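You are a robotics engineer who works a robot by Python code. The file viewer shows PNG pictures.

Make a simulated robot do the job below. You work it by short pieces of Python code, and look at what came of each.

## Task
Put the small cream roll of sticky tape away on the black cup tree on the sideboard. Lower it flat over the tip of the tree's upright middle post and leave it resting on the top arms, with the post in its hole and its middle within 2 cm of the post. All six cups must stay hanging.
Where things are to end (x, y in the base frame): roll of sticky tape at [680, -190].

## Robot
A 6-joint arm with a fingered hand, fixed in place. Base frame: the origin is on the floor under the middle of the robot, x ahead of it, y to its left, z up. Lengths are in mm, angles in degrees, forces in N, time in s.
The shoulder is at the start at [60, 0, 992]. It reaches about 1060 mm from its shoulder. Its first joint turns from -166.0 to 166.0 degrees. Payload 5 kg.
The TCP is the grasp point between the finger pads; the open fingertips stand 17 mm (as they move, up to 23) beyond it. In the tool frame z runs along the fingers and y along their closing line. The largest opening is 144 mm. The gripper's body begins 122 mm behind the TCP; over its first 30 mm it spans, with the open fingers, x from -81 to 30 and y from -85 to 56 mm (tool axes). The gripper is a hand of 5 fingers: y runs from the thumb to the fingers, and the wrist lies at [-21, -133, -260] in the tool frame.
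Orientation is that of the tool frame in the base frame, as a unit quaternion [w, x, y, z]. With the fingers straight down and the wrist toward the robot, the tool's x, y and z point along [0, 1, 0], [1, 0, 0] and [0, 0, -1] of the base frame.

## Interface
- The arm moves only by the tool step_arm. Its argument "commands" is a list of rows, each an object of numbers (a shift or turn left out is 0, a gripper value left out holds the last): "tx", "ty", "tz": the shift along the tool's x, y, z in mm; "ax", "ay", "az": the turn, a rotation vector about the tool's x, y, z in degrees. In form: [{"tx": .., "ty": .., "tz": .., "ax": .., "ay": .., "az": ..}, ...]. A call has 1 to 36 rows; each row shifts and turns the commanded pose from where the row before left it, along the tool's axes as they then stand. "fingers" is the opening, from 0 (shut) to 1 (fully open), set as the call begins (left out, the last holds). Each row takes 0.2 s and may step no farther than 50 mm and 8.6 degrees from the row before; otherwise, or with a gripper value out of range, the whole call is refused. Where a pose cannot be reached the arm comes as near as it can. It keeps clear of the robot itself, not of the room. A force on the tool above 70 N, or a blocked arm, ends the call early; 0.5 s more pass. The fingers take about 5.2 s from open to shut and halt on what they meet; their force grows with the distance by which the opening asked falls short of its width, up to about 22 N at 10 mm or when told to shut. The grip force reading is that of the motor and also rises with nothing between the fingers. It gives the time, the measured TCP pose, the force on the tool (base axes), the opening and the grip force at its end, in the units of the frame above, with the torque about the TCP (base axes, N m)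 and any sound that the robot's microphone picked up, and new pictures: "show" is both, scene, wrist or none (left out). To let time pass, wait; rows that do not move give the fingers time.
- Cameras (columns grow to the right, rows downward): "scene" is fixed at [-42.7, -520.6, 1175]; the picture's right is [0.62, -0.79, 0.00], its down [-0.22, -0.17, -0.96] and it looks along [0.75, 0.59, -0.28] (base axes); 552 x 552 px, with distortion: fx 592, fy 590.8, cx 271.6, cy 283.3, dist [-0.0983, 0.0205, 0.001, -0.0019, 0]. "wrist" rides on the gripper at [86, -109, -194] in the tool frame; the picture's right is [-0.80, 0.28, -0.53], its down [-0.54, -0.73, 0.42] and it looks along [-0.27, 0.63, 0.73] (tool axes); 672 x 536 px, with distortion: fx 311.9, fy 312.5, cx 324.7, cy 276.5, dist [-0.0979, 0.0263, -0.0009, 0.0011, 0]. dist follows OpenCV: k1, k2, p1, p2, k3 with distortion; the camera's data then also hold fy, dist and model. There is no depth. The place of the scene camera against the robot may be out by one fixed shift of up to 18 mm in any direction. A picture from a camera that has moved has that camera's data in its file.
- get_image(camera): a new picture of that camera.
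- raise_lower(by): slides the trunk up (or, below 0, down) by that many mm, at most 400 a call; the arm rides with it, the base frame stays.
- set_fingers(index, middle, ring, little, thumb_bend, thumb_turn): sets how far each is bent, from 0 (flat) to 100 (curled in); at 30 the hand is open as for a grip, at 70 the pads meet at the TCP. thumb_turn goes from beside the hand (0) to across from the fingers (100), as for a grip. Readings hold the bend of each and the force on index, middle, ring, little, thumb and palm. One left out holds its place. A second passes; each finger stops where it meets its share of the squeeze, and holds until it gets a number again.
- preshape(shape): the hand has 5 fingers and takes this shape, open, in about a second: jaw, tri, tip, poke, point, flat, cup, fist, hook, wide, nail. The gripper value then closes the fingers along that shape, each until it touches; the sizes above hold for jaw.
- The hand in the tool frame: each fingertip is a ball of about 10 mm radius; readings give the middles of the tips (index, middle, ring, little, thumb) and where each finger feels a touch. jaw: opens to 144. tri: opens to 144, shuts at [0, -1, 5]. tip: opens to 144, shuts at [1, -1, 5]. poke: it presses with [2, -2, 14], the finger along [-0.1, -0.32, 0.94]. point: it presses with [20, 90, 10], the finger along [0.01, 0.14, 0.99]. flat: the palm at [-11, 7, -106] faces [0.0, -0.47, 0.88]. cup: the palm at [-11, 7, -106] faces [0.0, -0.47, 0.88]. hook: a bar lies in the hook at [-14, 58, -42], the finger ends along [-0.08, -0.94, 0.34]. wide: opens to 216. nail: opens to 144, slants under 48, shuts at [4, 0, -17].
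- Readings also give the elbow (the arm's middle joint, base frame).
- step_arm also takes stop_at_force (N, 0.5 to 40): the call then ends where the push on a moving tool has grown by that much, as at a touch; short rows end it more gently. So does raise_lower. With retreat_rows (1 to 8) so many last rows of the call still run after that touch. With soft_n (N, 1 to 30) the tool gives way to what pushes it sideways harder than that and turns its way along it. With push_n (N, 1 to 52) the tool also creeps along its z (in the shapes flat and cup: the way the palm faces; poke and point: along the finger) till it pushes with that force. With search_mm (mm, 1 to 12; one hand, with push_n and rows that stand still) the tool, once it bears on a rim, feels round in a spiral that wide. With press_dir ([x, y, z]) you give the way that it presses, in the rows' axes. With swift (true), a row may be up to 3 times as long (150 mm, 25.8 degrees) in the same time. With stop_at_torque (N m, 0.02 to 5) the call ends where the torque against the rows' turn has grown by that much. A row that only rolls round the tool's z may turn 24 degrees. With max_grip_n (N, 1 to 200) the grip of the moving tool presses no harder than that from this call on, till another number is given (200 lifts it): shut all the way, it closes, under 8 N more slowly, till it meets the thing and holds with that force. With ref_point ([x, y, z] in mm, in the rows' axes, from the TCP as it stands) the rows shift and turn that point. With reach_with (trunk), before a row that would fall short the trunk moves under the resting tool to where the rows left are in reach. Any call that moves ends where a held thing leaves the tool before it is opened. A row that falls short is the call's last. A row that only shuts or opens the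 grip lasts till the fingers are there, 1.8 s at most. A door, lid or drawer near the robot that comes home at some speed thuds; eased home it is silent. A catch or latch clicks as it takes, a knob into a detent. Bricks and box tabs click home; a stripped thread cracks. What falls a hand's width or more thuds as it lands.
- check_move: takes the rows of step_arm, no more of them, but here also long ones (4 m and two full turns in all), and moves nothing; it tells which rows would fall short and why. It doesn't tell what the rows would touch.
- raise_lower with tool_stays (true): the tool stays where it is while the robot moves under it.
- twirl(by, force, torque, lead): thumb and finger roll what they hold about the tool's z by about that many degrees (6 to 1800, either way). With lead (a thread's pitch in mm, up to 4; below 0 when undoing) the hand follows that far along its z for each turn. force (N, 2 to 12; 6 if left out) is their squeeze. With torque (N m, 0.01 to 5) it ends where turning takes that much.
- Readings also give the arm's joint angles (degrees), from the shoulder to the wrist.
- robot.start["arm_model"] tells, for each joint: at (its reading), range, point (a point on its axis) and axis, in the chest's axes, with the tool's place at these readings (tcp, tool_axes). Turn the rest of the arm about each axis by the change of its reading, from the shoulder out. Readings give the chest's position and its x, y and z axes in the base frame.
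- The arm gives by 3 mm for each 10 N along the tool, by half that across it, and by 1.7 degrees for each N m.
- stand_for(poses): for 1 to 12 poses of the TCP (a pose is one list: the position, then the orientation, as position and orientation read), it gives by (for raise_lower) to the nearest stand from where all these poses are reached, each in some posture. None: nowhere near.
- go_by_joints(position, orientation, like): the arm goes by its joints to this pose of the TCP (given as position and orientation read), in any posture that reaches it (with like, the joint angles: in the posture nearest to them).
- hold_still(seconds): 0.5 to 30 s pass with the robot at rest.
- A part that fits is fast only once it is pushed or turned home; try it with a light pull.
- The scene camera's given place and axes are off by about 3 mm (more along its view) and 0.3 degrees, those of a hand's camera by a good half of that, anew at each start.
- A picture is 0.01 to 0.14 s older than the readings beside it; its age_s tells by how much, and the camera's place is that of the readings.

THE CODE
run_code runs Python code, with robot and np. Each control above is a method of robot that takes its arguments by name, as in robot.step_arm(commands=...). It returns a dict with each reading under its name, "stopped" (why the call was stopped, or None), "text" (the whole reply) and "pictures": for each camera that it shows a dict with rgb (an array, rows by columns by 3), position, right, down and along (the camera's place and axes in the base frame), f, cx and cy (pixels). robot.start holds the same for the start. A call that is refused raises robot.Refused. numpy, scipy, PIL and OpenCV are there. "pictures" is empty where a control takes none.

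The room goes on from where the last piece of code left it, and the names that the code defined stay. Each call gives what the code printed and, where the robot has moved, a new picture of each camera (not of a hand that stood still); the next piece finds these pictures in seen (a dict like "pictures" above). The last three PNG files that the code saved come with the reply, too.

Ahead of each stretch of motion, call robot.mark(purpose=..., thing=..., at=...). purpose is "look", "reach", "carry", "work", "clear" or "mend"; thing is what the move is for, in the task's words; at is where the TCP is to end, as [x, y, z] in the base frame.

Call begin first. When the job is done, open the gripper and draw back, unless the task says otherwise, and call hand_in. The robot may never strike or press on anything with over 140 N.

Request:
begin()

```text
The code runs in /workdir/runs/start0.
time_s: 0.0
position: [414.0, 185.0, 1073.4]
orientation: [-0.001, 0.707, 0.707, 0.0]
wrist_force: [-0.1, 0.8, -0.8]
ft_torque: [-0.02, -0.01, 0.01]
opening: 143.6
finger_force: 0.0
shape: jaw
bend: [30.0, 30.0, 30.0, 30.0, 30.0, 97.0]
finger forces: [0.0, 0.0, 0.0, 0.1, 0.0, 0.0]
fingertips: [[9.5, 81.1, 5.0], [-15.7, 82.1, 6.6], [-39.1, 83.3, 0.0], [-61.1, 80.0, -26.9], [-0.8, -83.3, 2.6]]
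joint angles: [-36.4, -28.8, 0.0, 122.5, -43.5, 67.7, 25.9]
elbow: [-49.5, -80.1, 1320.2]
trunk travel left (down, up): [-401.0, 189.0]
chest position: [-0.3, 0.1, 992.2]
chest axes: [[1.0, -0.0002, 0.0], [0.0002, 1.0, -0.0006], [0.0, 0.0006, 1.0]]
at 0 s; pictures: scene, wrist
```

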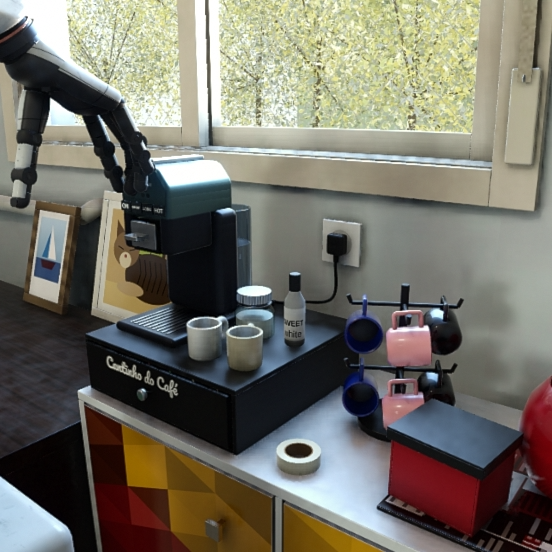

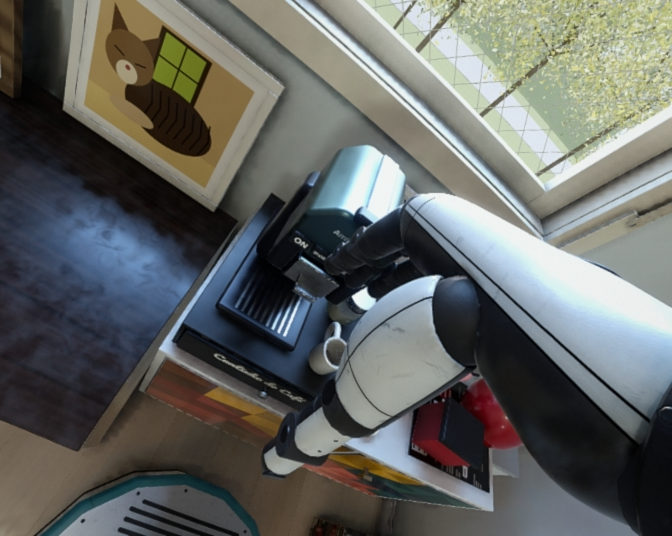

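```python
import numpy as np, cv2, os, json
from PIL import Image
print(os.getcwd())
s=robot.start
for k,v in s.items():
    if k not in('pictures','text'): print(k,v)
for c,p in s['pictures'].items():
    print(c,{k:v for k,v in p.items() if k!='rgb'})
im=s['pictures']['scene']['rgb']
def crop(im,x0,y0,x1,y1,k,name):
    c=Image.fromarray(np.asarray(im).astype(np.uint8)[y0:y1,x0:x1]).resize(((x1-x0)*k,(y1-y0)*k),Image.BICUBIC); c.save(name)
crop(im,320,260,490,460,5,'a.png')
crop(im,260,420,340,490,12,'b.png')
crop(im,0,0,552,552,2,'c.png')
```

```text
/workdir/runs/start0
stopped None
time_s 0.0
position [414.0, 185.0, 1073.4]
orientation [-0.001, 0.707, 0.707, 0.0]
wrist_force [-0.1, 0.8, -0.8]
ft_torque [-0.02, -0.01, 0.01]
opening 143.6
finger_force 0.0
shape jaw
bend [30.0, 30.0, 30.0, 30.0, 30.0, 97.0]
finger forces [0.0, 0.0, 0.0, 0.1, 0.0, 0.0]
fingertips [[9.5, 81.1, 5.0], [-15.7, 82.1, 6.6], [-39.1, 83.3, 0.0], [-61.1, 80.0, -26.9], [-0.8, -83.3, 2.6]]
joint angles [-36.4, -28.8, 0.0, 122.5, -43.5, 67.7, 25.9]
elbow [-49.5, -80.1, 1320.2]
trunk travel left (down, up) [-401.0, 189.0]
chest position [-0.3, 0.1, 992.2]
chest axes [[1.0, -0.0002, 0.0], [0.0002, 1.0, -0.0006], [0.0, 0.0006, 1.0]]
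arm_model {'at': [-36.36, -28.83, 0.0, 122.51, -43.52, 67.68, 25.92], 'range': [[-164.0, 164.0], [-84.0, 118.0], [0.0, 0.0], [2.0, 147.0], [-164.0, 164.0], [-164.0, 164.0], [-172.0, 172.0]], 'point': [[60.0, -0.5, -171.4], [60.0, -0.6, 0.2], [18.8, -31.0, 93.2], [-49.8, -81.6, 329.0], [57.8, -2.5, 359.6], [282.0, 162.6, 341.8], [324.1, 162.6, 285.9]], 'axis': [[0.0, 0.0006, -1.0], [-0.5929, 0.8053, 0.0005], [0.0, 0.0, 0.0], [-0.5929, 0.8053, 0.0005], [0.8036, 0.5917, -0.0639], [-0.0012, 0.7792, -0.6267], [0.6018, 0.0004, -0.7986]], 'slides': [False, False, False, False, False, False, False], 'tcp': [415.3, 184.1, 81.6], 'tool_axes': [[0.0002, 1.0, 0.0007], [1.0, -0.0002, 0.0], [0.0, 0.0007, -1.0]]}
scene {'position': array([ -42.7, -520.6, 1175. ]), 'right': array([ 0.619 , -0.7854,  0.    ]), 'down': array([-0.2217, -0.1747, -0.9593]), 'along': array([ 0.7535,  0.5938, -0.2822]), 'f': 592.0, 'cx': 271.6, 'cy': 283.3, 'fy': 590.8, 'dist': array([-0.0983,  0.0205,  0.001 , -0.0019,  0.    ]), 'model': 'radial', 'age_s': 0.028}
wrist {'position': array([ 307.5,  271.8, 1266.3]), 'right': array([ 0.2838, -0.796 ,  0.5347]), 'down': array([-0.7257, -0.5428, -0.4229]), 'along': array([ 0.6268, -0.2679, -0.7317]), 'f': 311.9, 'cx': 324.7, 'cy': 276.5, 'fy': 312.5, 'dist': array([-0.0979,  0.0263, -0.0009,  0.0011,  0.    ]), 'model': 'radial', 'age_s': 0.015}
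at 0 s; pictures: a.png, b.png, c.png
```

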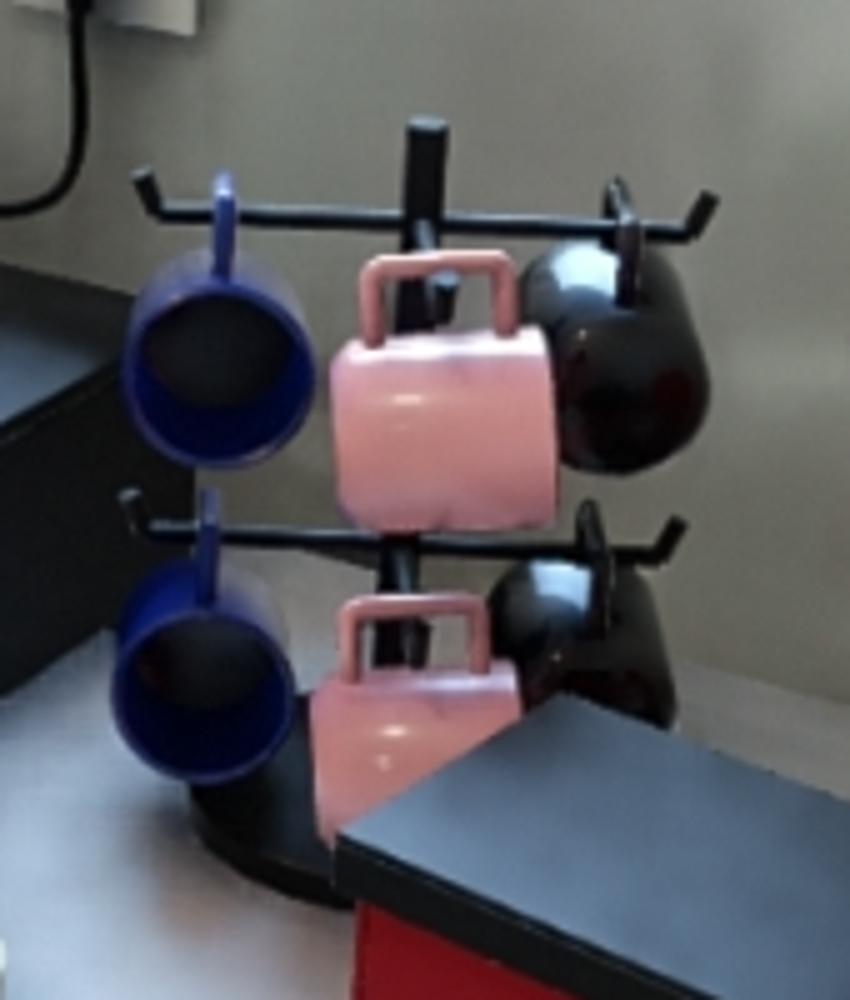

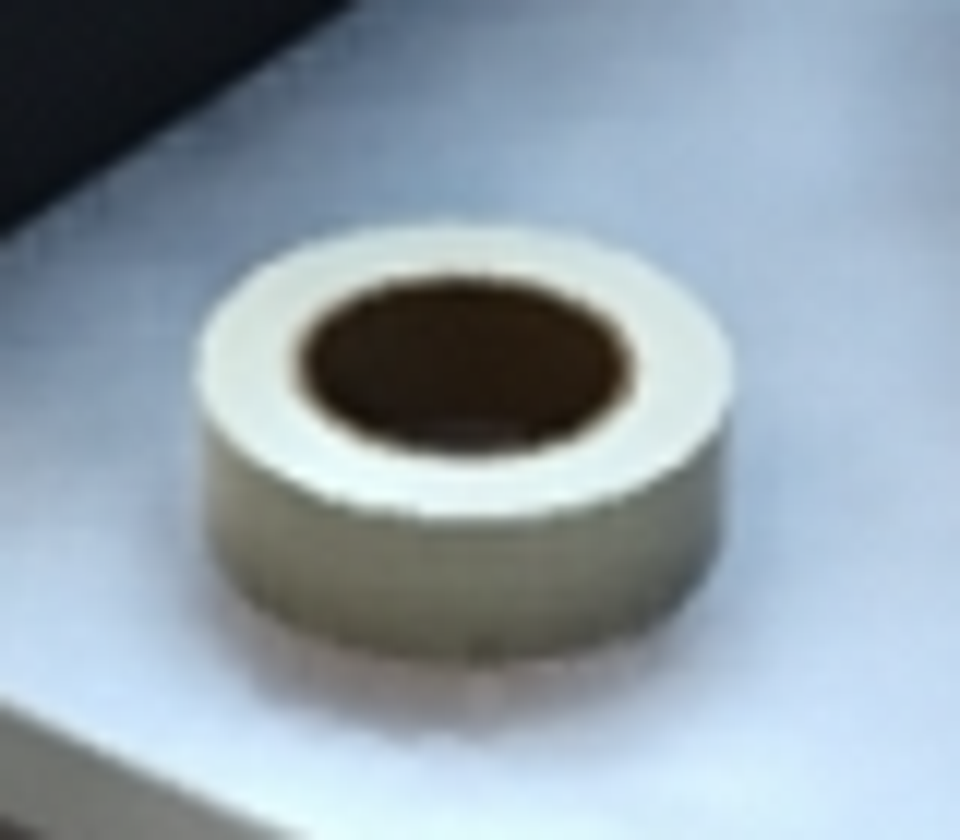

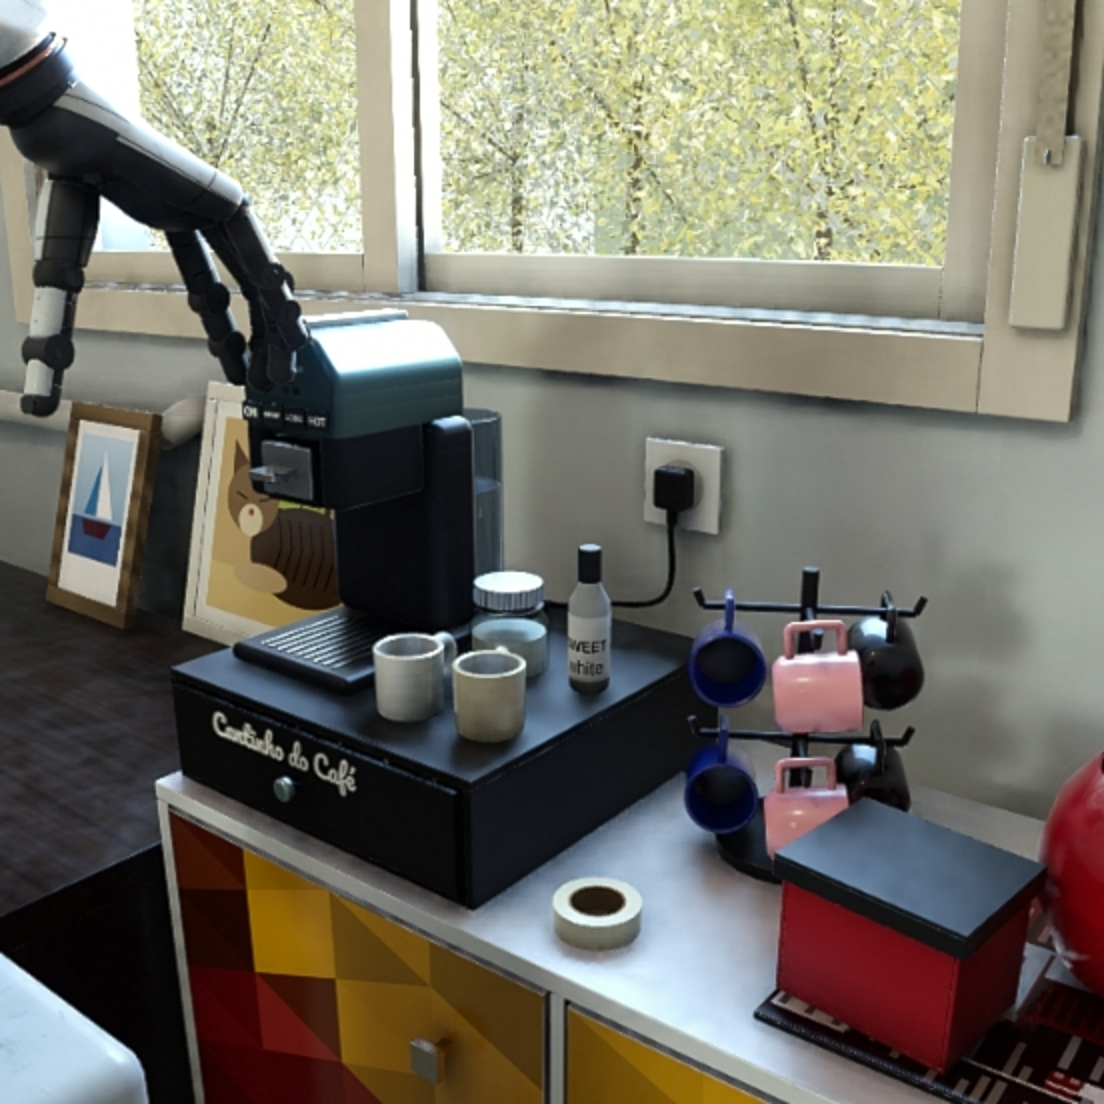

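```python
from scipy.spatial.transform import Rotation as Rot
from scipy.optimize import least_squares
S0=s['pictures']['scene']; W0=s['pictures']['wrist']
def KD(p): return np.array([[p['f'],0,p['cx']],[0,p['fy'],p['cy']],[0,0,1.]]),np.array(p['dist'],float)
def RM(p): return np.array([p['right'],p['down'],p['along']],float)
def ray(p,u,v):
    K,D=KD(p); n=cv2.undistortPointsIter(np.array([[[u,v]]],float),K,D,None,None,(3,100,1e-9))[0,0]
    d=RM(p).T@np.array([n[0],n[1],1]); return np.array(p['position'],float),d/np.linalg.norm(d)
def proj(p,X):
    X=np.atleast_2d(np.array(X,float)); K,D=KD(p); c=(X-np.array(p['position']))@RM(p).T
    return cv2.projectPoints(c.reshape(-1,1,3),np.zeros(3),np.zeros(3),K,D)[0].reshape(-1,2)
def onz(p,u,v,z):
    o,d=ray(p,u,v); return o+d*(z-o[2])/d[2]
def tri(obs):
    A=np.zeros((3,3));b=np.zeros(3);rs=[ray(*o) for o in obs]
    for o,d in rs:
        M=np.eye(3)-np.outer(d,d);A+=M;b+=M@o
    X=np.linalg.solve(A,b)
    return X.round(1),[round(float(np.linalg.norm(np.cross(X-o,d))),1) for o,d in rs]
crop(W0['rgb'],130,300,380,450,5,'a.png')
crop(W0['rgb'],330,360,530,520,6,'b.png')
crop(S0['rgb'],60,300,280,470,5,'c.png')
o,d=ray(S0,405.3,284.5); 
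for x in (660,680,700): print(o+d*(x-o[0])/d[0])
```

```text
[ 660.         -194.35147127  951.62056448]
[ 680.         -185.06590051  945.26281763]
[ 700.         -175.78032974  938.90507078]
at 0 s; pictures: a.png, b.png, c.png
```

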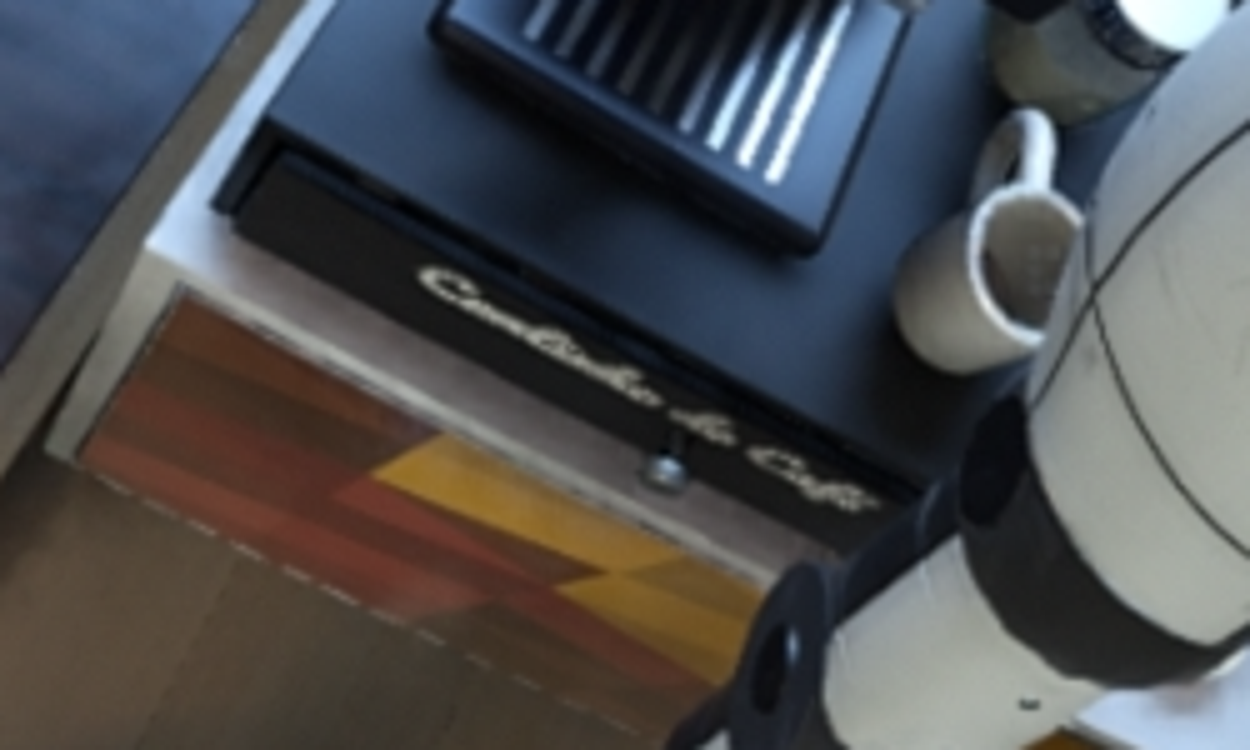

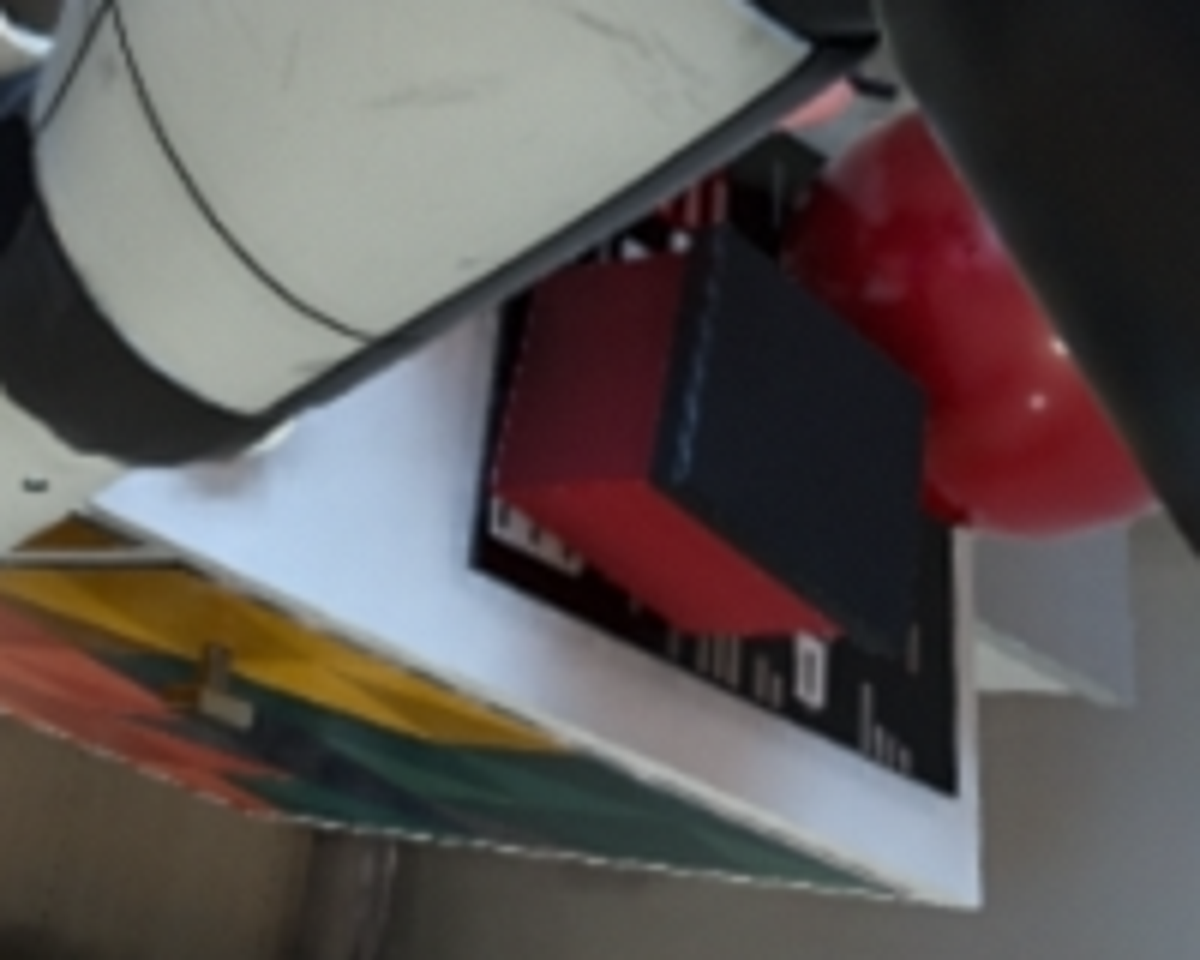

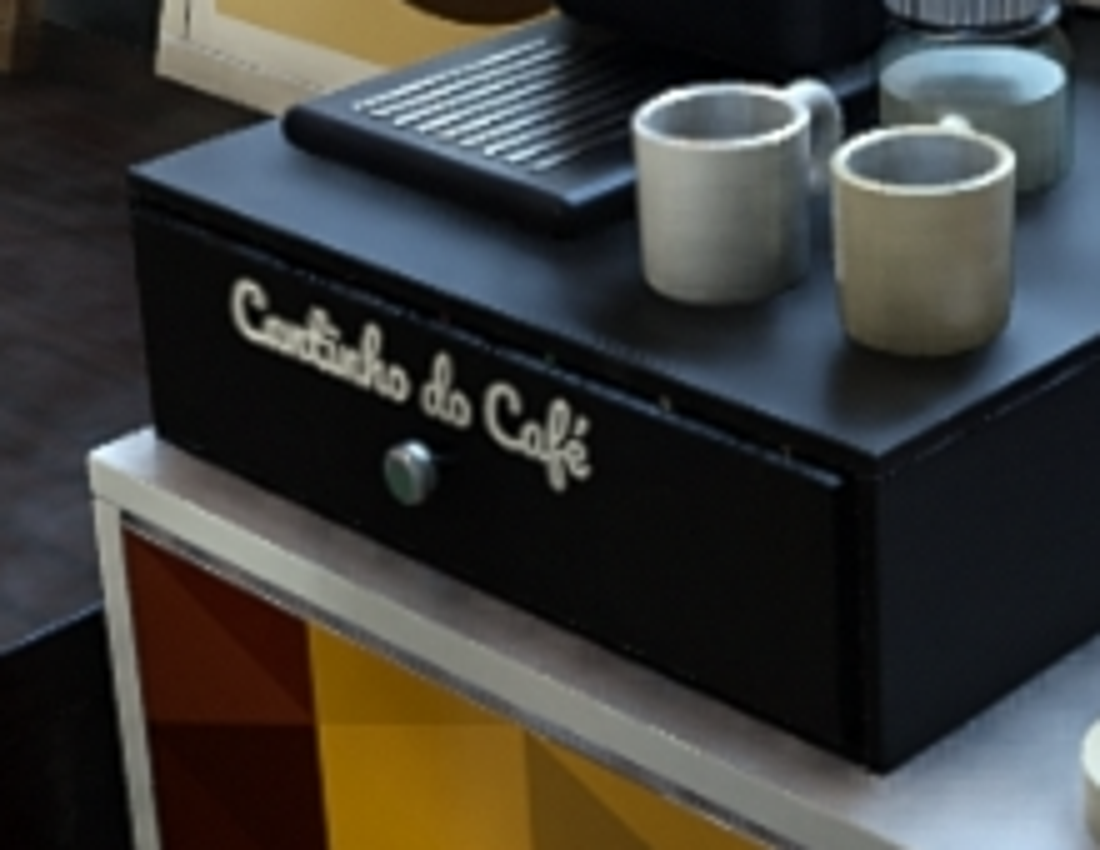

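```python
def px(x0,y0,k,a,b): return (x0+a/k-0.5,y0+b/k-0.5)
pairs={
'sb corner':(px(60,300,5,90,455),px(130,300,5,146,243)),
'box top corner':(px(60,300,5,128,168),px(130,300,5,267,116)),
'knob':(px(60,300,5,410,473),px(130,300,5,664,472)),
'yellow':(px(60,300,5,307,622),px(130,300,5,444,433)),
'yellow2':(px(60,300,5,317,724),px(130,300,5,370,475)),
'mat corner':(px(0,0,2,754,1017),px(330,360,6,470,568)),
'redlid FL':(px(320,260,5,338,830),px(330,360,6,680,482)),
'redlid BL':(px(320,260,5,570,693),px(330,360,6,722,222)),
'redlid BR':(px(0,0,2,1047,866),px(330,360,6,925,390)),
'redlid FR':(px(0,0,2,966,938),px(330,360,6,905,660)),
}
for k,(a,b) in pairs.items(): print(k,tri([(S0,*a),(W0,*b)]))
def Rq(q): return Rot.from_quat([q[1],q[2],q[3],q[0]]).as_matrix()
def tips(r): return np.array(r['position'])+np.array(r['fingertips'])@Rq(r['orientation']).T
T=tips(s);print(T);uv=proj(S0,T);print(uv)
def overlay(p,pts,x0,y0,x1,y1,k,name,col=(255,0,0),rad=3):
    c=np.array(Image.fromarray(np.asarray(p['rgb']).astype(np.uint8)[y0:y1,x0:x1]).resize(((x1-x0)*k,(y1-y0)*k),Image.BICUBIC))
    for u,v in proj(p,pts): cv2.circle(c,(int(round((u+.5-x0)*k)),int(round((v+.5-y0)*k))),rad,col,-1)
    Image.fromarray(c).save(name)
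overlay(S0,T,0,100,180,230,6,'a.png')
overlay(W0,T,230,200,450,500,4,'b.png')
```

```text
sb corner (array([454.4, 290.6, 722.9]), [3.3, 3.3])
box top corner (array([473.4, 279.3, 823.5]), [3.0, 3.0])
knob (array([452.9, 116.4, 773. ]), [2.4, 2.4])
yellow (array([451. , 173. , 703.1]), [3.7, 3.7])
yellow2 (array([444.4, 178.6, 663. ]), [12.8, 12.8])
mat corner (array([ 489.6, -255.9,  725.3]), [3.1, 3.1])
redlid FL (array([ 513.6, -250. ,  822.5]), [3.4, 3.4])
redlid BL (array([ 611. , -264.8,  821.7]), [3.9, 3.9])
redlid BR (array([ 593.7, -383.4,  822. ]), [3.3, 3.3])
redlid FR (array([ 494.5, -370.4,  822.5]), [3.4, 3.4])
[[ 495.09285625  194.50714375 1068.29873712]
 [ 496.09056696  169.30943304 1066.66168237]
 [ 497.29987756  145.90012244 1073.22687429]
 [ 494.03790691  123.86209309 1100.10037071]
 [ 330.69640502  184.20359498 1070.91669533]]
[[115.39594373 186.793858  ]
 [126.87643009 189.10168087]
 [137.74468041 185.61238396]
 [145.11311788 167.506028  ]
 [ 14.57220164 199.12698991]]
at 0 s; pictures: a.png, b.png
```

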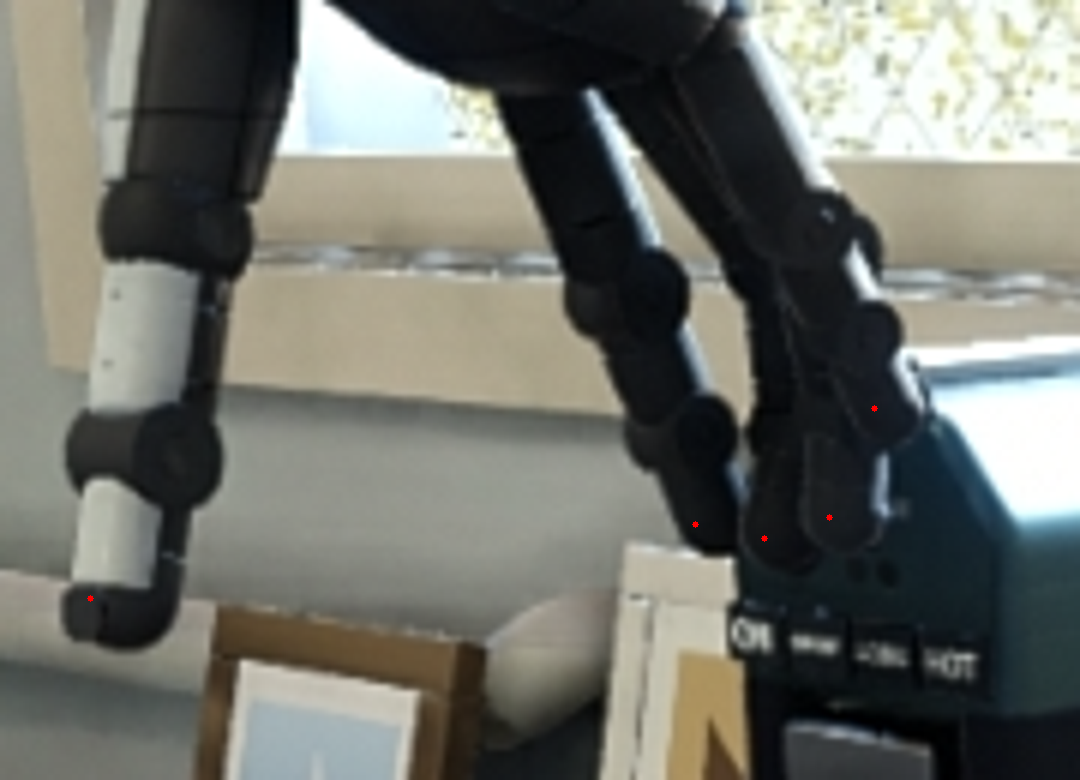

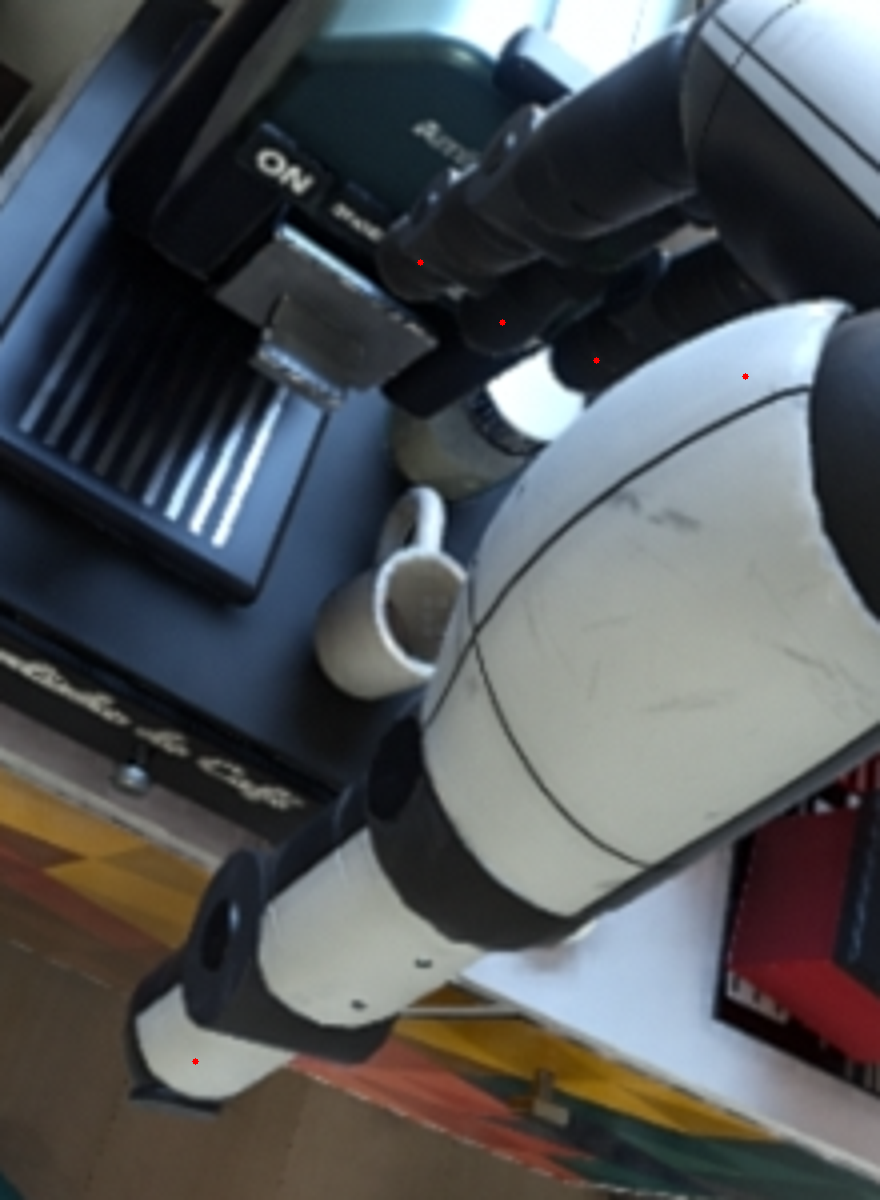

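```python
def adj(p,dp,dr):
    q=dict(p); R=Rot.from_rotvec(np.radians(dr)).as_matrix()
    q['position']=np.array(p['position'])+dp
    for k in('right','down','along'): q[k]=R@np.array(p[k])
    return q
def adjw(p,dp,dr):  # in camera axes
    M=RM(p).T; return adj(p,M@dp,M@dr)
names=[k for k in pairs if k!='yellow2']
X0=np.array([tri([(S0,*pairs[k][0]),(W0,*pairs[k][1])])[0] for k in names])
tipobs=np.array([px(0,100,6,*a) for a in [(715,516),(782,533),(845,513),(888,410),(122,597)]])
def res(v):
    Sa=adj(S0,v[:3],v[3:6]); Wa=adjw(W0,v[6:9],v[9:12]); X=v[12:].reshape(-1,3)
    r=[v[:3]/9,v[3:6]/.25,v[6:9]/1.7,v[9:12]/.17]
    r.append(((proj(Sa,X)-np.array([pairs[k][0] for k in names]))/.7).ravel())
    r.append(((proj(Wa,X)-np.array([pairs[k][1] for k in names]))/.7).ravel())
    r.append(((proj(Sa,T)-tipobs)/1.5).ravel())
    o,d=ray(Sa,405.3,284.5); P=o+d*(680-o[0])/d[0]; r.append([(P[1]+190)/3.5])
    return np.concatenate(r)
f=least_squares(res,np.r_[np.zeros(12),X0.ravel()]);print(f.x[:12].round(2),f.cost)
for k,X in zip(names,f.x[12:].reshape(-1,3)):print(k,X.round(1))
SC=f.x[:6].copy();Sa=adj(S0,SC[:3],SC[3:])
zt=722
for h in (16,18,20):
    P=np.array([onz(Sa,*px(260,420,12,*a),zt+h) for a in [(195,365),(738,378),(460,222),(460,522)]])
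    Q=np.array([onz(Sa,*px(260,420,12,*a),zt+h) for a in [(295,362),(638,372),(465,272),(465,460)]])
    print(h,P.round(1),np.linalg.norm(P[0]-P[1]),np.linalg.norm(P[2]-P[3]),np.linalg.norm(Q[0]-Q[1]),np.linalg.norm(Q[2]-Q[3]),P[2:].mean(0))
print('bottom front',onz(Sa,*px(260,420,12,460,665),zt))
print('black box corner bottom',onz(Sa,*px(60,300,5,880,775),zt), 'top',onz(Sa,*px(60,300,5,878,460),823), onz(Sa,*px(0,0,2,686,770),zt))
o,d=ray(Sa,405.3,284.5); P=o+d*(680-o[0])/d[0];print('post',P)
o,d=ray(Sa,*px(320,260,5,423,222)); P=o+d*(680-o[0])/d[0];print('arms',P)
za=P[2]
for n,a in [('left',(160,211)),('right',(692,233)),('front',(442,315))]: print(n,onz(Sa,*px(320,260,5,*a),za))
print('sb front edge',onz(Sa,*px(0,0,2,555,975),zt),onz(Sa,*px(0,0,2,790,1100),zt))
print('cream mug',onz(Sa,*px(60,300,5,922,320),823),'bottle',onz(Sa,*px(0,0,2,589,684),823))
```

```text
[-9.55 -5.23 -0.72  0.14  0.06 -0.05  0.25 -0.1  -0.88  0.    0.08 -0.09] 3.929103878835459
sb corner [451.9 291.2 720.7]
box top corner [471.  279.8 822.2]
knob [450.7 116.2 770.7]
yellow [448.7 172.9 700.5]
mat corner [ 488.2 -258.7  721.5]
redlid FL [ 512.9 -252.6  819.7]
redlid BL [ 611.4 -267.7  819.1]
redlid BR [ 594.2 -387.5  818.7]
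redlid FR [ 494.  -374.3  819.2]
16 [[ 495.  -101.2  738. ]
 [ 529.8 -150.7  738. ]
 [ 537.7 -106.8  738. ]
 [ 487.9 -142.7  738. ]] 60.53638896534593 61.37307728540501 38.28550828169137 38.54061387179188 [ 512.80022234 -124.77489622  738.        ]
18 [[ 492.5 -103.1  740. ]
 [ 527.1 -152.4  740. ]
 [ 535.  -108.7  740. ]
 [ 485.4 -144.5  740. ]] 60.2588791556052 61.09173194433374 38.11000055318844 38.36393669289762 [ 510.20990729 -126.61340928  740.        ]
20 [[ 490.  -105.1  742. ]
 [ 524.4 -154.1  742. ]
 [ 532.3 -110.6  742. ]
 [ 483.  -146.3  742. ]] 59.98136934586451 60.81038660326262 37.934492824685556 38.187259514003145 [ 507.61959223 -128.45192234  742.        ]
bottom front [ 485.57057921 -144.7085966   722.        ]
black box corner bottom [471.95130468 -49.17750687 722.        ] top [465.63244191 -56.9451768  823.        ] [747.17650292 -50.49740626 722.        ]
post [ 680.         -185.93502328  941.62481544]
arms [ 680.         -185.99611152  913.14570147]
left [ 643.29056022 -122.01742856  913.14570147]
right [ 717.2557628  -250.58974855  913.14570147]
front [ 613.3665443  -223.90801898  913.14570147]
sb front edge [ 448.50328359 -139.27290415  722.        ] [ 436.25815761 -309.35949155  722.        ]
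cream mug [540.12357614  -7.86249765 823.        ] bottle [652.88659061 -14.9969463  823.        ]
at 0 s; pictures: none, as the robot has not moved
```

```python
print('ON',tri([(S0,*px(0,100,6,755,637)),(W0,*px(230,200,4,284,171))]))
print('spout',tri([(S0,*px(0,0,2,252,472)),(W0,*px(230,200,4,255,358))]))
def Ryaw(phi):
    a=np.radians(phi); y=np.array([np.cos(a),np.sin(a),0]); z=np.array([0,0,-1.]); return np.c_[np.cross(y,z),y,z]
def toq(R):
    x,y,z,w=Rot.from_matrix(R).as_quat(); return [w,x,y,z]
def rows(p0,R0,poses):
    out=[];p=np.array(p0,float);R=R0
    for q,Q in poses:
        t=R.T@(np.array(q)-p); a=np.degrees(Rot.from_matrix(R.T@Q).as_rotvec())
        out.append(dict(zip(('tx','ty','tz','ax','ay','az'),[float(round(v,3)) for v in (*t,*a)])));p=np.array(q,float);R=Q
    return out
from math import comb
def bez(ctrl,R0,R1,n):
    c=np.array(ctrl,float);m=len(c)-1;u=np.linspace(0,1,400)
    B=sum(comb(m,i)*(u**i*(1-u)**(m-i))[:,None]*c[i] for i in range(m+1))
    L=np.r_[0,np.cumsum(np.linalg.norm(np.diff(B,axis=0),axis=1))];L/=L[-1]
    rv=Rot.from_matrix(R0.T@R1).as_rotvec();out=[]
    for k in range(1,n+1):
        t=k/n;e=t*t*(3-2*t)
        out.append((np.array([np.interp(e,L,B[:,j]) for j in range(3)]),R0@Rot.from_rotvec(rv*e).as_matrix()))
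    return out
def pose(r): return np.array(r['position'],float),Rq(r['orientation'])
def rep(r):
    print(r['text'])
p0,R0=pose(s);RG=Ryaw(-15)
path=bez([p0,[410,-20,1060],[500,-122,960],[508,-121,830]],R0,RG,16)
print(np.array([p for p,_ in path]).round())
print(robot.check_move(commands=rows(p0,R0,path+[([513,-122,742],RG),([520,-125,990],RG),([681,-185,990],RG),([681,-185,938],RG)]))['text'])
```

```text
ON (array([ 531.4,  223.4, 1031.5]), [2.2, 2.2])
spout (array([506.9, 198. , 990.6]), [3.5, 3.5])
[[ 414.  180. 1073.]
 [ 414.  166. 1072.]
 [ 414.  144. 1069.]
 [ 416.  116. 1065.]
 [ 420.   83. 1058.]
 [ 427.   47. 1047.]
 [ 436.   11. 1032.]
 [ 448.  -24. 1011.]
 [ 461.  -55.  987.]
 [ 475.  -80.  959.]
 [ 487.  -99.  928.]
 [ 496. -111.  898.]
 [ 503. -118.  871.]
 [ 506. -120.  849.]
 [ 508. -121.  835.]
 [ 508. -121.  830.]]
would fall short: row 4, 5, 6, 7, 8, 9, 10, 11, 12, 13, 14, 15, 16, 17, 18, 19 (row 4: the arm would meet the robot's body; short by 8.0 mm and 0.0 degrees; another posture of the arm reaches the last pose; with reach_with the robot looks for a place from which the rows are in reach)
fingertips at the last pose, as now bent (base frame): [[763.0, -198.0, 934.0], [757.0, -222.0, 933.0], [752.0, -245.0, 939.0], [743.0, -265.0, 965.0], [602.0, -164.0, 936.0]]
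at 0 s; pictures: scene, wrist
```

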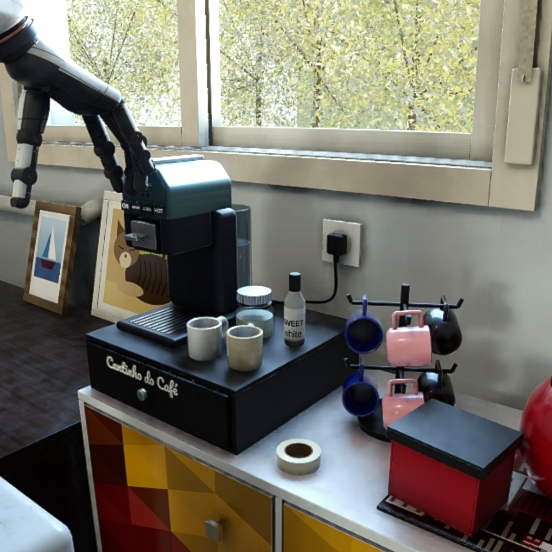

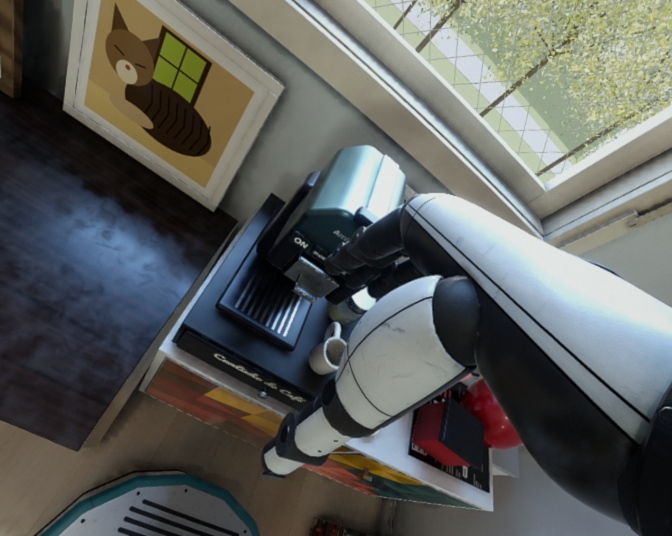

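```python
AM=s['arm_model']
def fk(q,cz=992.2):
    R=np.eye(3);t=np.zeros(3);pts=[]
    for i in range(7):
        p=np.array(AM['point'][i]);pts.append(R@p+t)
        ax=np.array(AM['axis'][i])
        if np.linalg.norm(ax)<.5: continue
        Ri=Rot.from_rotvec(ax/np.linalg.norm(ax)*np.radians(q[i]-AM['at'][i])).as_matrix()
        t=t+R@(p-Ri@p);R=R@Ri
    c=np.array([0,0,cz])
    return R@np.array(AM['tcp'])+t+c,R@np.array(AM['tool_axes']).T,np.array(pts)+c
def ik(p,R,q0,cz=992.2):
    idx=[0,1,3,4,5,6]
    def r(v):
        q=np.zeros(7);q[idx]=v;a,B,_=fk(q,cz)
        return np.r_[a-p,300*Rot.from_matrix(B@R.T).as_rotvec()]
    f=least_squares(r,np.array(q0)[idx]);q=np.zeros(7);q[idx]=f.x;return q,f.cost
q=np.array(AM['at'])
full=path+[([513,-122,742],RG),([520,-125,860],RG),([520,-125,990],RG),([600,-155,990],RG),([681,-185,990],RG),([681,-185,938],RG)]
np.set_printoptions(suppress=True,linewidth=160)
for p,R in full:
    q,c=ik(np.array(p),R,q);print(np.round(p),q.round(1),round(c,1),fk(q)[2][3].round())
print(robot.stand_for(poses=[list(map(float,p))+toq(R) for p,R in full[-7:]])['text'])
```

```text
[ 414.  180. 1073.] [-35.8 -29.4   0.  123.  -43.2  67.6  25.4] 0.0 [ -53.  -82. 1320.]
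[ 414.  166. 1072.] [-33.6 -30.7   0.  124.  -42.   67.1  23.6] 0.0 [ -63.  -82. 1317.]
[ 414.  144. 1069.] [-29.7 -32.5   0.  125.5 -39.9  66.   20.4] 0.0 [ -77.  -79. 1312.]
[ 416.  116. 1065.] [-24.2 -34.4   0.  127.2 -36.6  64.2  15.7] 0.0 [ -93.  -70. 1306.]
[ 420.   83. 1058.] [-17.2 -35.8   0.  129.1 -32.1  61.6   9.7] 0.0 [-107.  -53. 1302.]
[ 427.   47. 1047.] [ -9.1 -36.1   0.  130.7 -26.4  58.1   2.7] 0.0 [-115.  -29. 1301.]
[ 436.   11. 1032.] [ -1.  -35.    0.  132.2 -20.2  53.8  -4.4] 0.0 [-111.   -4. 1305.]
[ 448.  -24. 1011.] [  6.1 -32.3   0.  133.4 -14.   48.8 -10.8] 0.0 [ -95.   16. 1312.]
[461. -55. 987.] [ 11.6 -28.3   0.  134.3  -8.5  43.1 -15.5] 0.0 [ -71.   26. 1322.]
[475. -80. 959.] [ 15.4 -23.7   0.  135.1  -3.7  36.9 -18.5] 0.0 [ -42.   27. 1332.]
[487. -99. 928.] [ 17.6 -18.8   0.  135.8   0.4  30.6 -20. ] 0.0 [ -13.   22. 1340.]
[ 496. -111.  898.] [ 18.7 -14.2   0.  136.6   3.9  24.4 -20.5] 0.0 [  14.   15. 1345.]
[ 503. -118.  871.] [ 19.1 -10.3   0.  137.4   6.9  18.9 -20.3] 0.0 [  37.    7. 1348.]
[ 506. -120.  849.] [ 19.   -7.3   0.  138.2   9.2  14.5 -19.9] 0.0 [  54.    1. 1348.]
[ 508. -121.  835.] [ 18.8  -5.4   0.  138.7  10.9  11.6 -19.7] 0.0 [  65.   -3. 1348.]
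[ 508. -121.  830.] [ 18.7  -4.7   0.  138.9  11.5  10.5 -19.6] 0.0 [  69.   -4. 1348.]
[ 513 -122  742] [ 18.6   9.    0.  140.4 -16.7  -7.8  17.6] 0.0 [ 149.  -31. 1336.]
[ 520 -125  860] [ 18.7  -6.2   0.  135.3   5.   16.4 -15.9] 0.0 [  61.   -1. 1348.]
[ 520 -125  990] [ 18.7 -15.6   0.  124.2  -6.5  40.1 -16.6] 0.0 [   6.   18. 1344.]
[ 600 -155  990] [ 19.1  -1.7   0.  110.7  -5.9  39.6 -17.1] 0.0 [  87.  -10. 1347.]
[ 681 -185  990] [ 19.3  11.9   0.   94.7  -6.7  42.4 -17.9] 0.0 [ 165.  -38. 1330.]
[ 681 -185  938] [ 19.3  14.    0.   99.5  -3.6  34.4 -16.7] 0.0 [ 177.  -42. 1326.]
by: 0.0
at 0 s; pictures: scene, wrist
```

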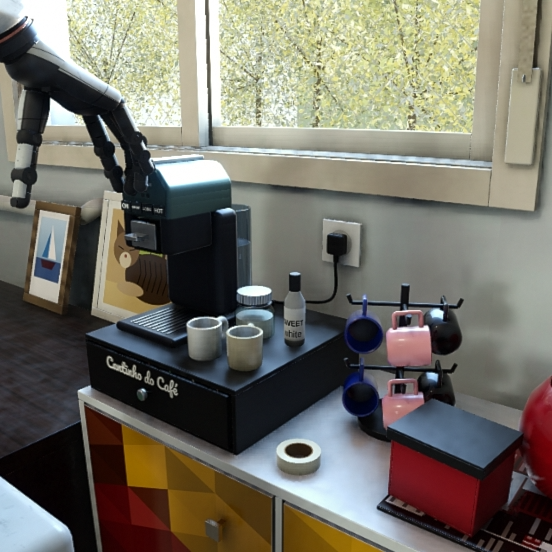

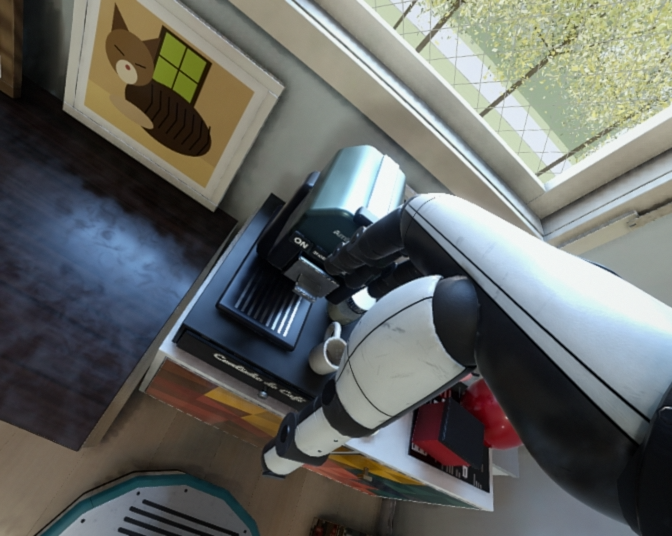

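```python
def onx(p,u,v,x):
    o,d=ray(p,u,v); return o+d*(x-o[0])/d[0]
for a in [(328,440),(330,370),(300,325),(246,400)]: print(onx(Sa,*px(0,0,2,*a),531).round())
def bez2(ctrl,R0,R1,n,frac):
    P=bez(ctrl,R0,R0,n);rv=Rot.from_matrix(R0.T@R1).as_rotvec();out=[]
    for k,(p,_) in enumerate(P,1):
        t=min(1,k/n/frac);e=t*t*(3-2*t);out.append((p,R0@Rot.from_rotvec(rv*e).as_matrix()))
    return out
path=bez2([p0,[405,70,1073],[508,-121,1070],[508,-121,990]],R0,RG,16,0.4)
q=np.array(AM['at'])
for p,R in path:
    q,c=ik(np.array(p),R,q);print(np.round(p),q.round(1),fk(q)[2][3].round(),'idx outer',(p+R@[20,95,0]).round())
print(robot.check_move(commands=rows(p0,R0,path))['text'])
for p in ([508,-121,830],[513,-122,740],[520,-125,900],[540,-135,980],[600,-155,990],[681,-185,990],[681,-185,938]):
    q,c=ik(np.array(p),RG,q,832);print(np.round(p),q.round(1),fk(q,832)[2][3].round())
```

```text
[ 531.  138. 1019.]
[ 531.  132. 1071.]
[ 531.  163. 1103.]
[ 531.  233. 1041.]
[ 414.  181. 1073.] [-36.4 -29.1   0.  122.8 -44.1  68.3  26.7] [ -51.  -83. 1320.] idx outer [ 509.  199. 1073.]
[ 413.  170. 1073.] [-35.6 -29.8   0.  123.2 -45.3  69.5  28. ] [ -56.  -84. 1319.] idx outer [ 509.  184. 1073.]
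[ 414.  152. 1073.] [-33.9 -30.8   0.  123.9 -46.4  70.7  29.2] [ -62.  -83. 1316.] idx outer [ 511.  161. 1073.]
[ 417.  130. 1073.] [-31.  -31.8   0.  124.5 -46.8  71.3  29.3] [ -71.  -80. 1314.] idx outer [ 514.  133. 1073.]
[ 421.  103. 1072.] [-26.6 -32.6   0.  125.2 -45.9  70.8  27.9] [ -81.  -72. 1311.] idx outer [ 519.  101. 1072.]
[ 429.   74. 1071.] [-20.8 -33.2   0.  125.7 -43.1  68.6  24.2] [ -91.  -58. 1310.] idx outer [ 526.   69. 1071.]
[ 438.   44. 1069.] [-13.5 -33.3   0.  126.1 -38.1  65.   17.7] [ -97.  -39. 1310.] idx outer [ 535.   39. 1069.]
[ 448.   13. 1065.] [ -6.2 -32.4   0.  126.  -32.5  61.3  10.6] [ -95.  -18. 1312.] idx outer [ 545.    8. 1065.]
[ 460.  -18. 1060.] [  0.6 -30.6   0.  125.5 -26.8  57.8   3.5] [ -86.    1. 1317.] idx outer [ 557.  -23. 1060.]
[ 472.  -47. 1054.] [  6.5 -28.1   0.  124.8 -21.5  54.6  -2.9] [ -71.   14. 1323.] idx outer [ 569.  -52. 1054.]
[ 484.  -73. 1045.] [ 11.3 -25.3   0.  124.1 -16.8  51.7  -8.4] [ -54.   22. 1329.] idx outer [ 581.  -78. 1045.]
[ 495.  -94. 1034.] [ 14.9 -22.5   0.  123.6 -12.9  48.8 -12.6] [ -36.   25. 1334.] idx outer [ 591. -100. 1034.]
[ 502. -110. 1020.] [ 17.2 -20.2   0.  123.7  -9.9  45.9 -15.4] [ -22.   25. 1338.] idx outer [ 599. -116. 1020.]
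[ 507. -119. 1005.] [ 18.4 -18.6   0.  124.6  -7.9  43.2 -16.6] [ -12.   23. 1340.] idx outer [ 604. -124. 1005.]
[ 508. -121.  994.] [ 18.7 -17.9   0.  125.5  -6.9  41.2 -16.7] [  -8.   22. 1341.] idx outer [ 605. -126.  994.]
[ 508. -121.  990.] [ 18.7 -17.8   0.  126.   -6.6  40.5 -16.6] [  -7.   22. 1341.] idx outer [ 605. -126.  990.]
would fall short: row 6, 7, 8, 9, 10, 11, 12, 13, 14, 15 (row 6: the arm would meet the robot's body; short by 4.0 mm and 0.0 degrees; another posture of the arm reaches the last pose; with reach_with the robot looks for a place from which the rows are in reach)
fingertips at the last pose, as now bent (base frame): [[590.0, -134.0, 986.0], [584.0, -158.0, 985.0], [579.0, -181.0, 991.0], [571.0, -201.0, 1017.0], [429.0, -100.0, 987.0]]
[ 508 -121  830] [ 18.7 -17.8   0.  125.9  -6.6  40.6 -16.6] [  -7.   22. 1181.]
[ 513 -122  740] [ 18.6 -11.3   0.  133.7  -0.   24.1 -14.7] [  30.    9. 1187.]
[ 520 -125  900] [ 18.7 -17.3   0.  115.7 -10.6  52.1 -18.9] [  -4.   21. 1182.]
[ 540 -135  980] [ 19.2 -13.2   0.  101.  -14.6  64.8 -22.7] [  20.   13. 1186.]
[ 600 -155  990] [ 19.1  -2.8   0.   89.5 -15.1  66.2 -22.9] [  81.   -8. 1188.]
[ 681 -185  990] [ 19.3  11.9   0.   72.3 -16.   69.1 -24. ] [ 165.  -38. 1170.]
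[ 681 -185  938] [ 19.3  10.7   0.   81.1 -12.8  59.9 -21.6] [ 158.  -35. 1173.]
at 0 s; pictures: scene, wrist
```

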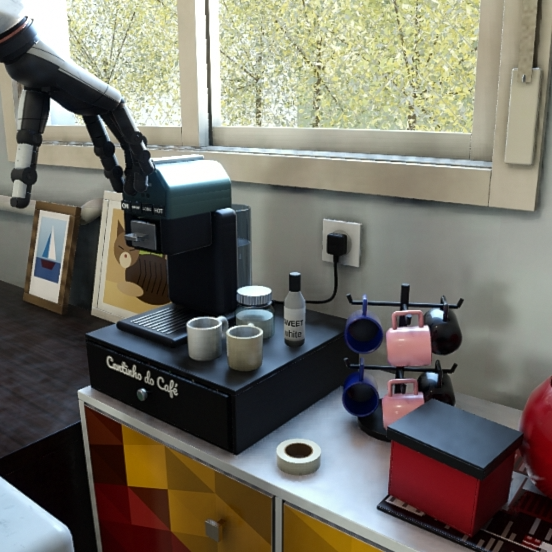

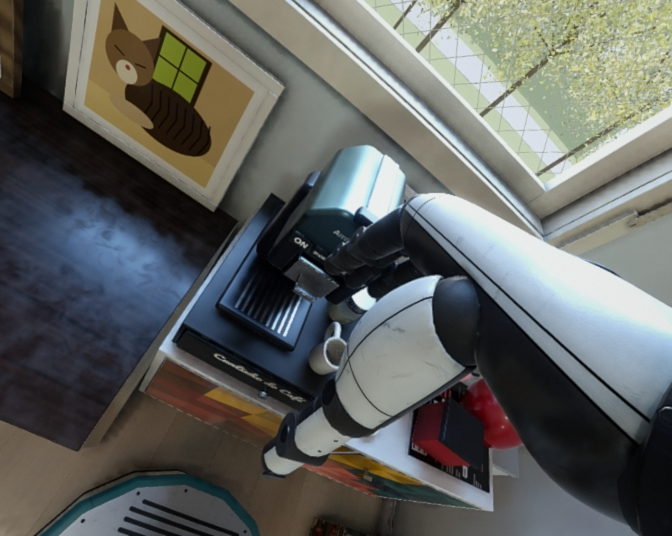

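```python
path=bez2([p0,[402,100,1073],[485,70,1073],[508,-121,1060],[508,-121,990]],R0,RG,18,0.4)
q=np.array(AM['at'])
for p,R in path:
    q,c=ik(np.array(p),R,q);print(np.round(p),q.round(1),fk(q)[2][3].round(),'idx outer',(p+R@[20,95,0]).round())
print(robot.check_move(commands=rows(p0,R0,path))['text'])
```

```text
[ 414.  182. 1073.] [-36.5 -29.1   0.  122.7 -44.   68.2  26.6] [ -51.  -83. 1321.] idx outer [ 509.  201. 1073.]
[ 413.  173. 1073.] [-35.9 -29.7   0.  123.1 -45.1  69.3  27.8] [ -54.  -84. 1319.] idx outer [ 509.  188. 1073.]
[ 414.  159. 1073.] [-34.7 -30.4   0.  123.6 -46.1  70.4  28.9] [ -60.  -84. 1317.] idx outer [ 510.  170. 1073.]
[ 417.  141. 1073.] [-32.4 -31.    0.  124.  -46.7  71.   29.5] [ -66.  -80. 1316.] idx outer [ 514.  146. 1073.]
[ 424.  120. 1073.] [-29.  -31.2   0.  124.2 -46.4  70.7  29.1] [ -71.  -73. 1315.] idx outer [ 521.  121. 1073.]
[ 434.   98. 1072.] [-24.6 -31.    0.  124.2 -45.   69.3  27.4] [ -75.  -63. 1316.] idx outer [ 531.   94. 1072.]
[ 446.   73. 1070.] [-19.3 -30.5   0.  124.1 -42.1  66.7  23.9] [ -78.  -49. 1317.] idx outer [ 542.   68. 1070.]
[ 457.   48. 1068.] [-13.3 -29.8   0.  124.  -37.8  63.3  18.6] [ -78.  -33. 1319.] idx outer [ 554.   42. 1068.]
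[ 469.   21. 1064.] [ -7.4 -28.7   0.  123.8 -33.2  60.   13. ] [ -74.  -18. 1322.] idx outer [ 566.   16. 1064.]
[ 479.   -6. 1059.] [ -1.7 -27.3   0.  123.5 -28.6  57.    7.2] [ -67.   -5. 1325.] idx outer [ 576.  -11. 1059.]
[ 488.  -32. 1053.] [  3.4 -25.7   0.  123.2 -24.   54.2   1.5] [ -58.    6. 1328.] idx outer [ 585.  -38. 1053.]
[ 495.  -57. 1046.] [  8.1 -24.    0.  123.  -19.6  51.7  -3.8] [ -47.   14. 1332.] idx outer [ 592.  -63. 1046.]
[ 500.  -80. 1037.] [ 12.  -22.2   0.  122.9 -15.7  49.3  -8.5] [ -35.   19. 1335.] idx outer [ 597.  -85. 1037.]
[ 504.  -98. 1026.] [ 15.1 -20.6   0.  123.2 -12.2  47.  -12.4] [ -25.   22. 1337.] idx outer [ 601. -104. 1026.]
[ 507. -112. 1014.] [ 17.3 -19.3   0.  123.8  -9.5  44.7 -15.1] [ -16.   23. 1339.] idx outer [ 604. -117. 1014.]
[ 508. -119. 1002.] [ 18.4 -18.4   0.  124.8  -7.7  42.6 -16.5] [ -11.   23. 1341.] idx outer [ 605. -124. 1002.]
[ 508. -121.  993.] [ 18.7 -17.9   0.  125.6  -6.8  41.1 -16.7] [  -8.   22. 1341.] idx outer [ 605. -126.  993.]
[ 508. -121.  990.] [ 18.7 -17.8   0.  126.   -6.6  40.5 -16.6] [  -7.   22. 1341.] idx outer [ 605. -126.  990.]
every row is in reach
fingertips at the last pose, as now bent (base frame): [[590.0, -134.0, 986.0], [585.0, -158.0, 985.0], [580.0, -181.0, 991.0], [571.0, -201.0, 1017.0], [429.0, -100.0, 987.0]]
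at 0 s; pictures: scene, wrist
```

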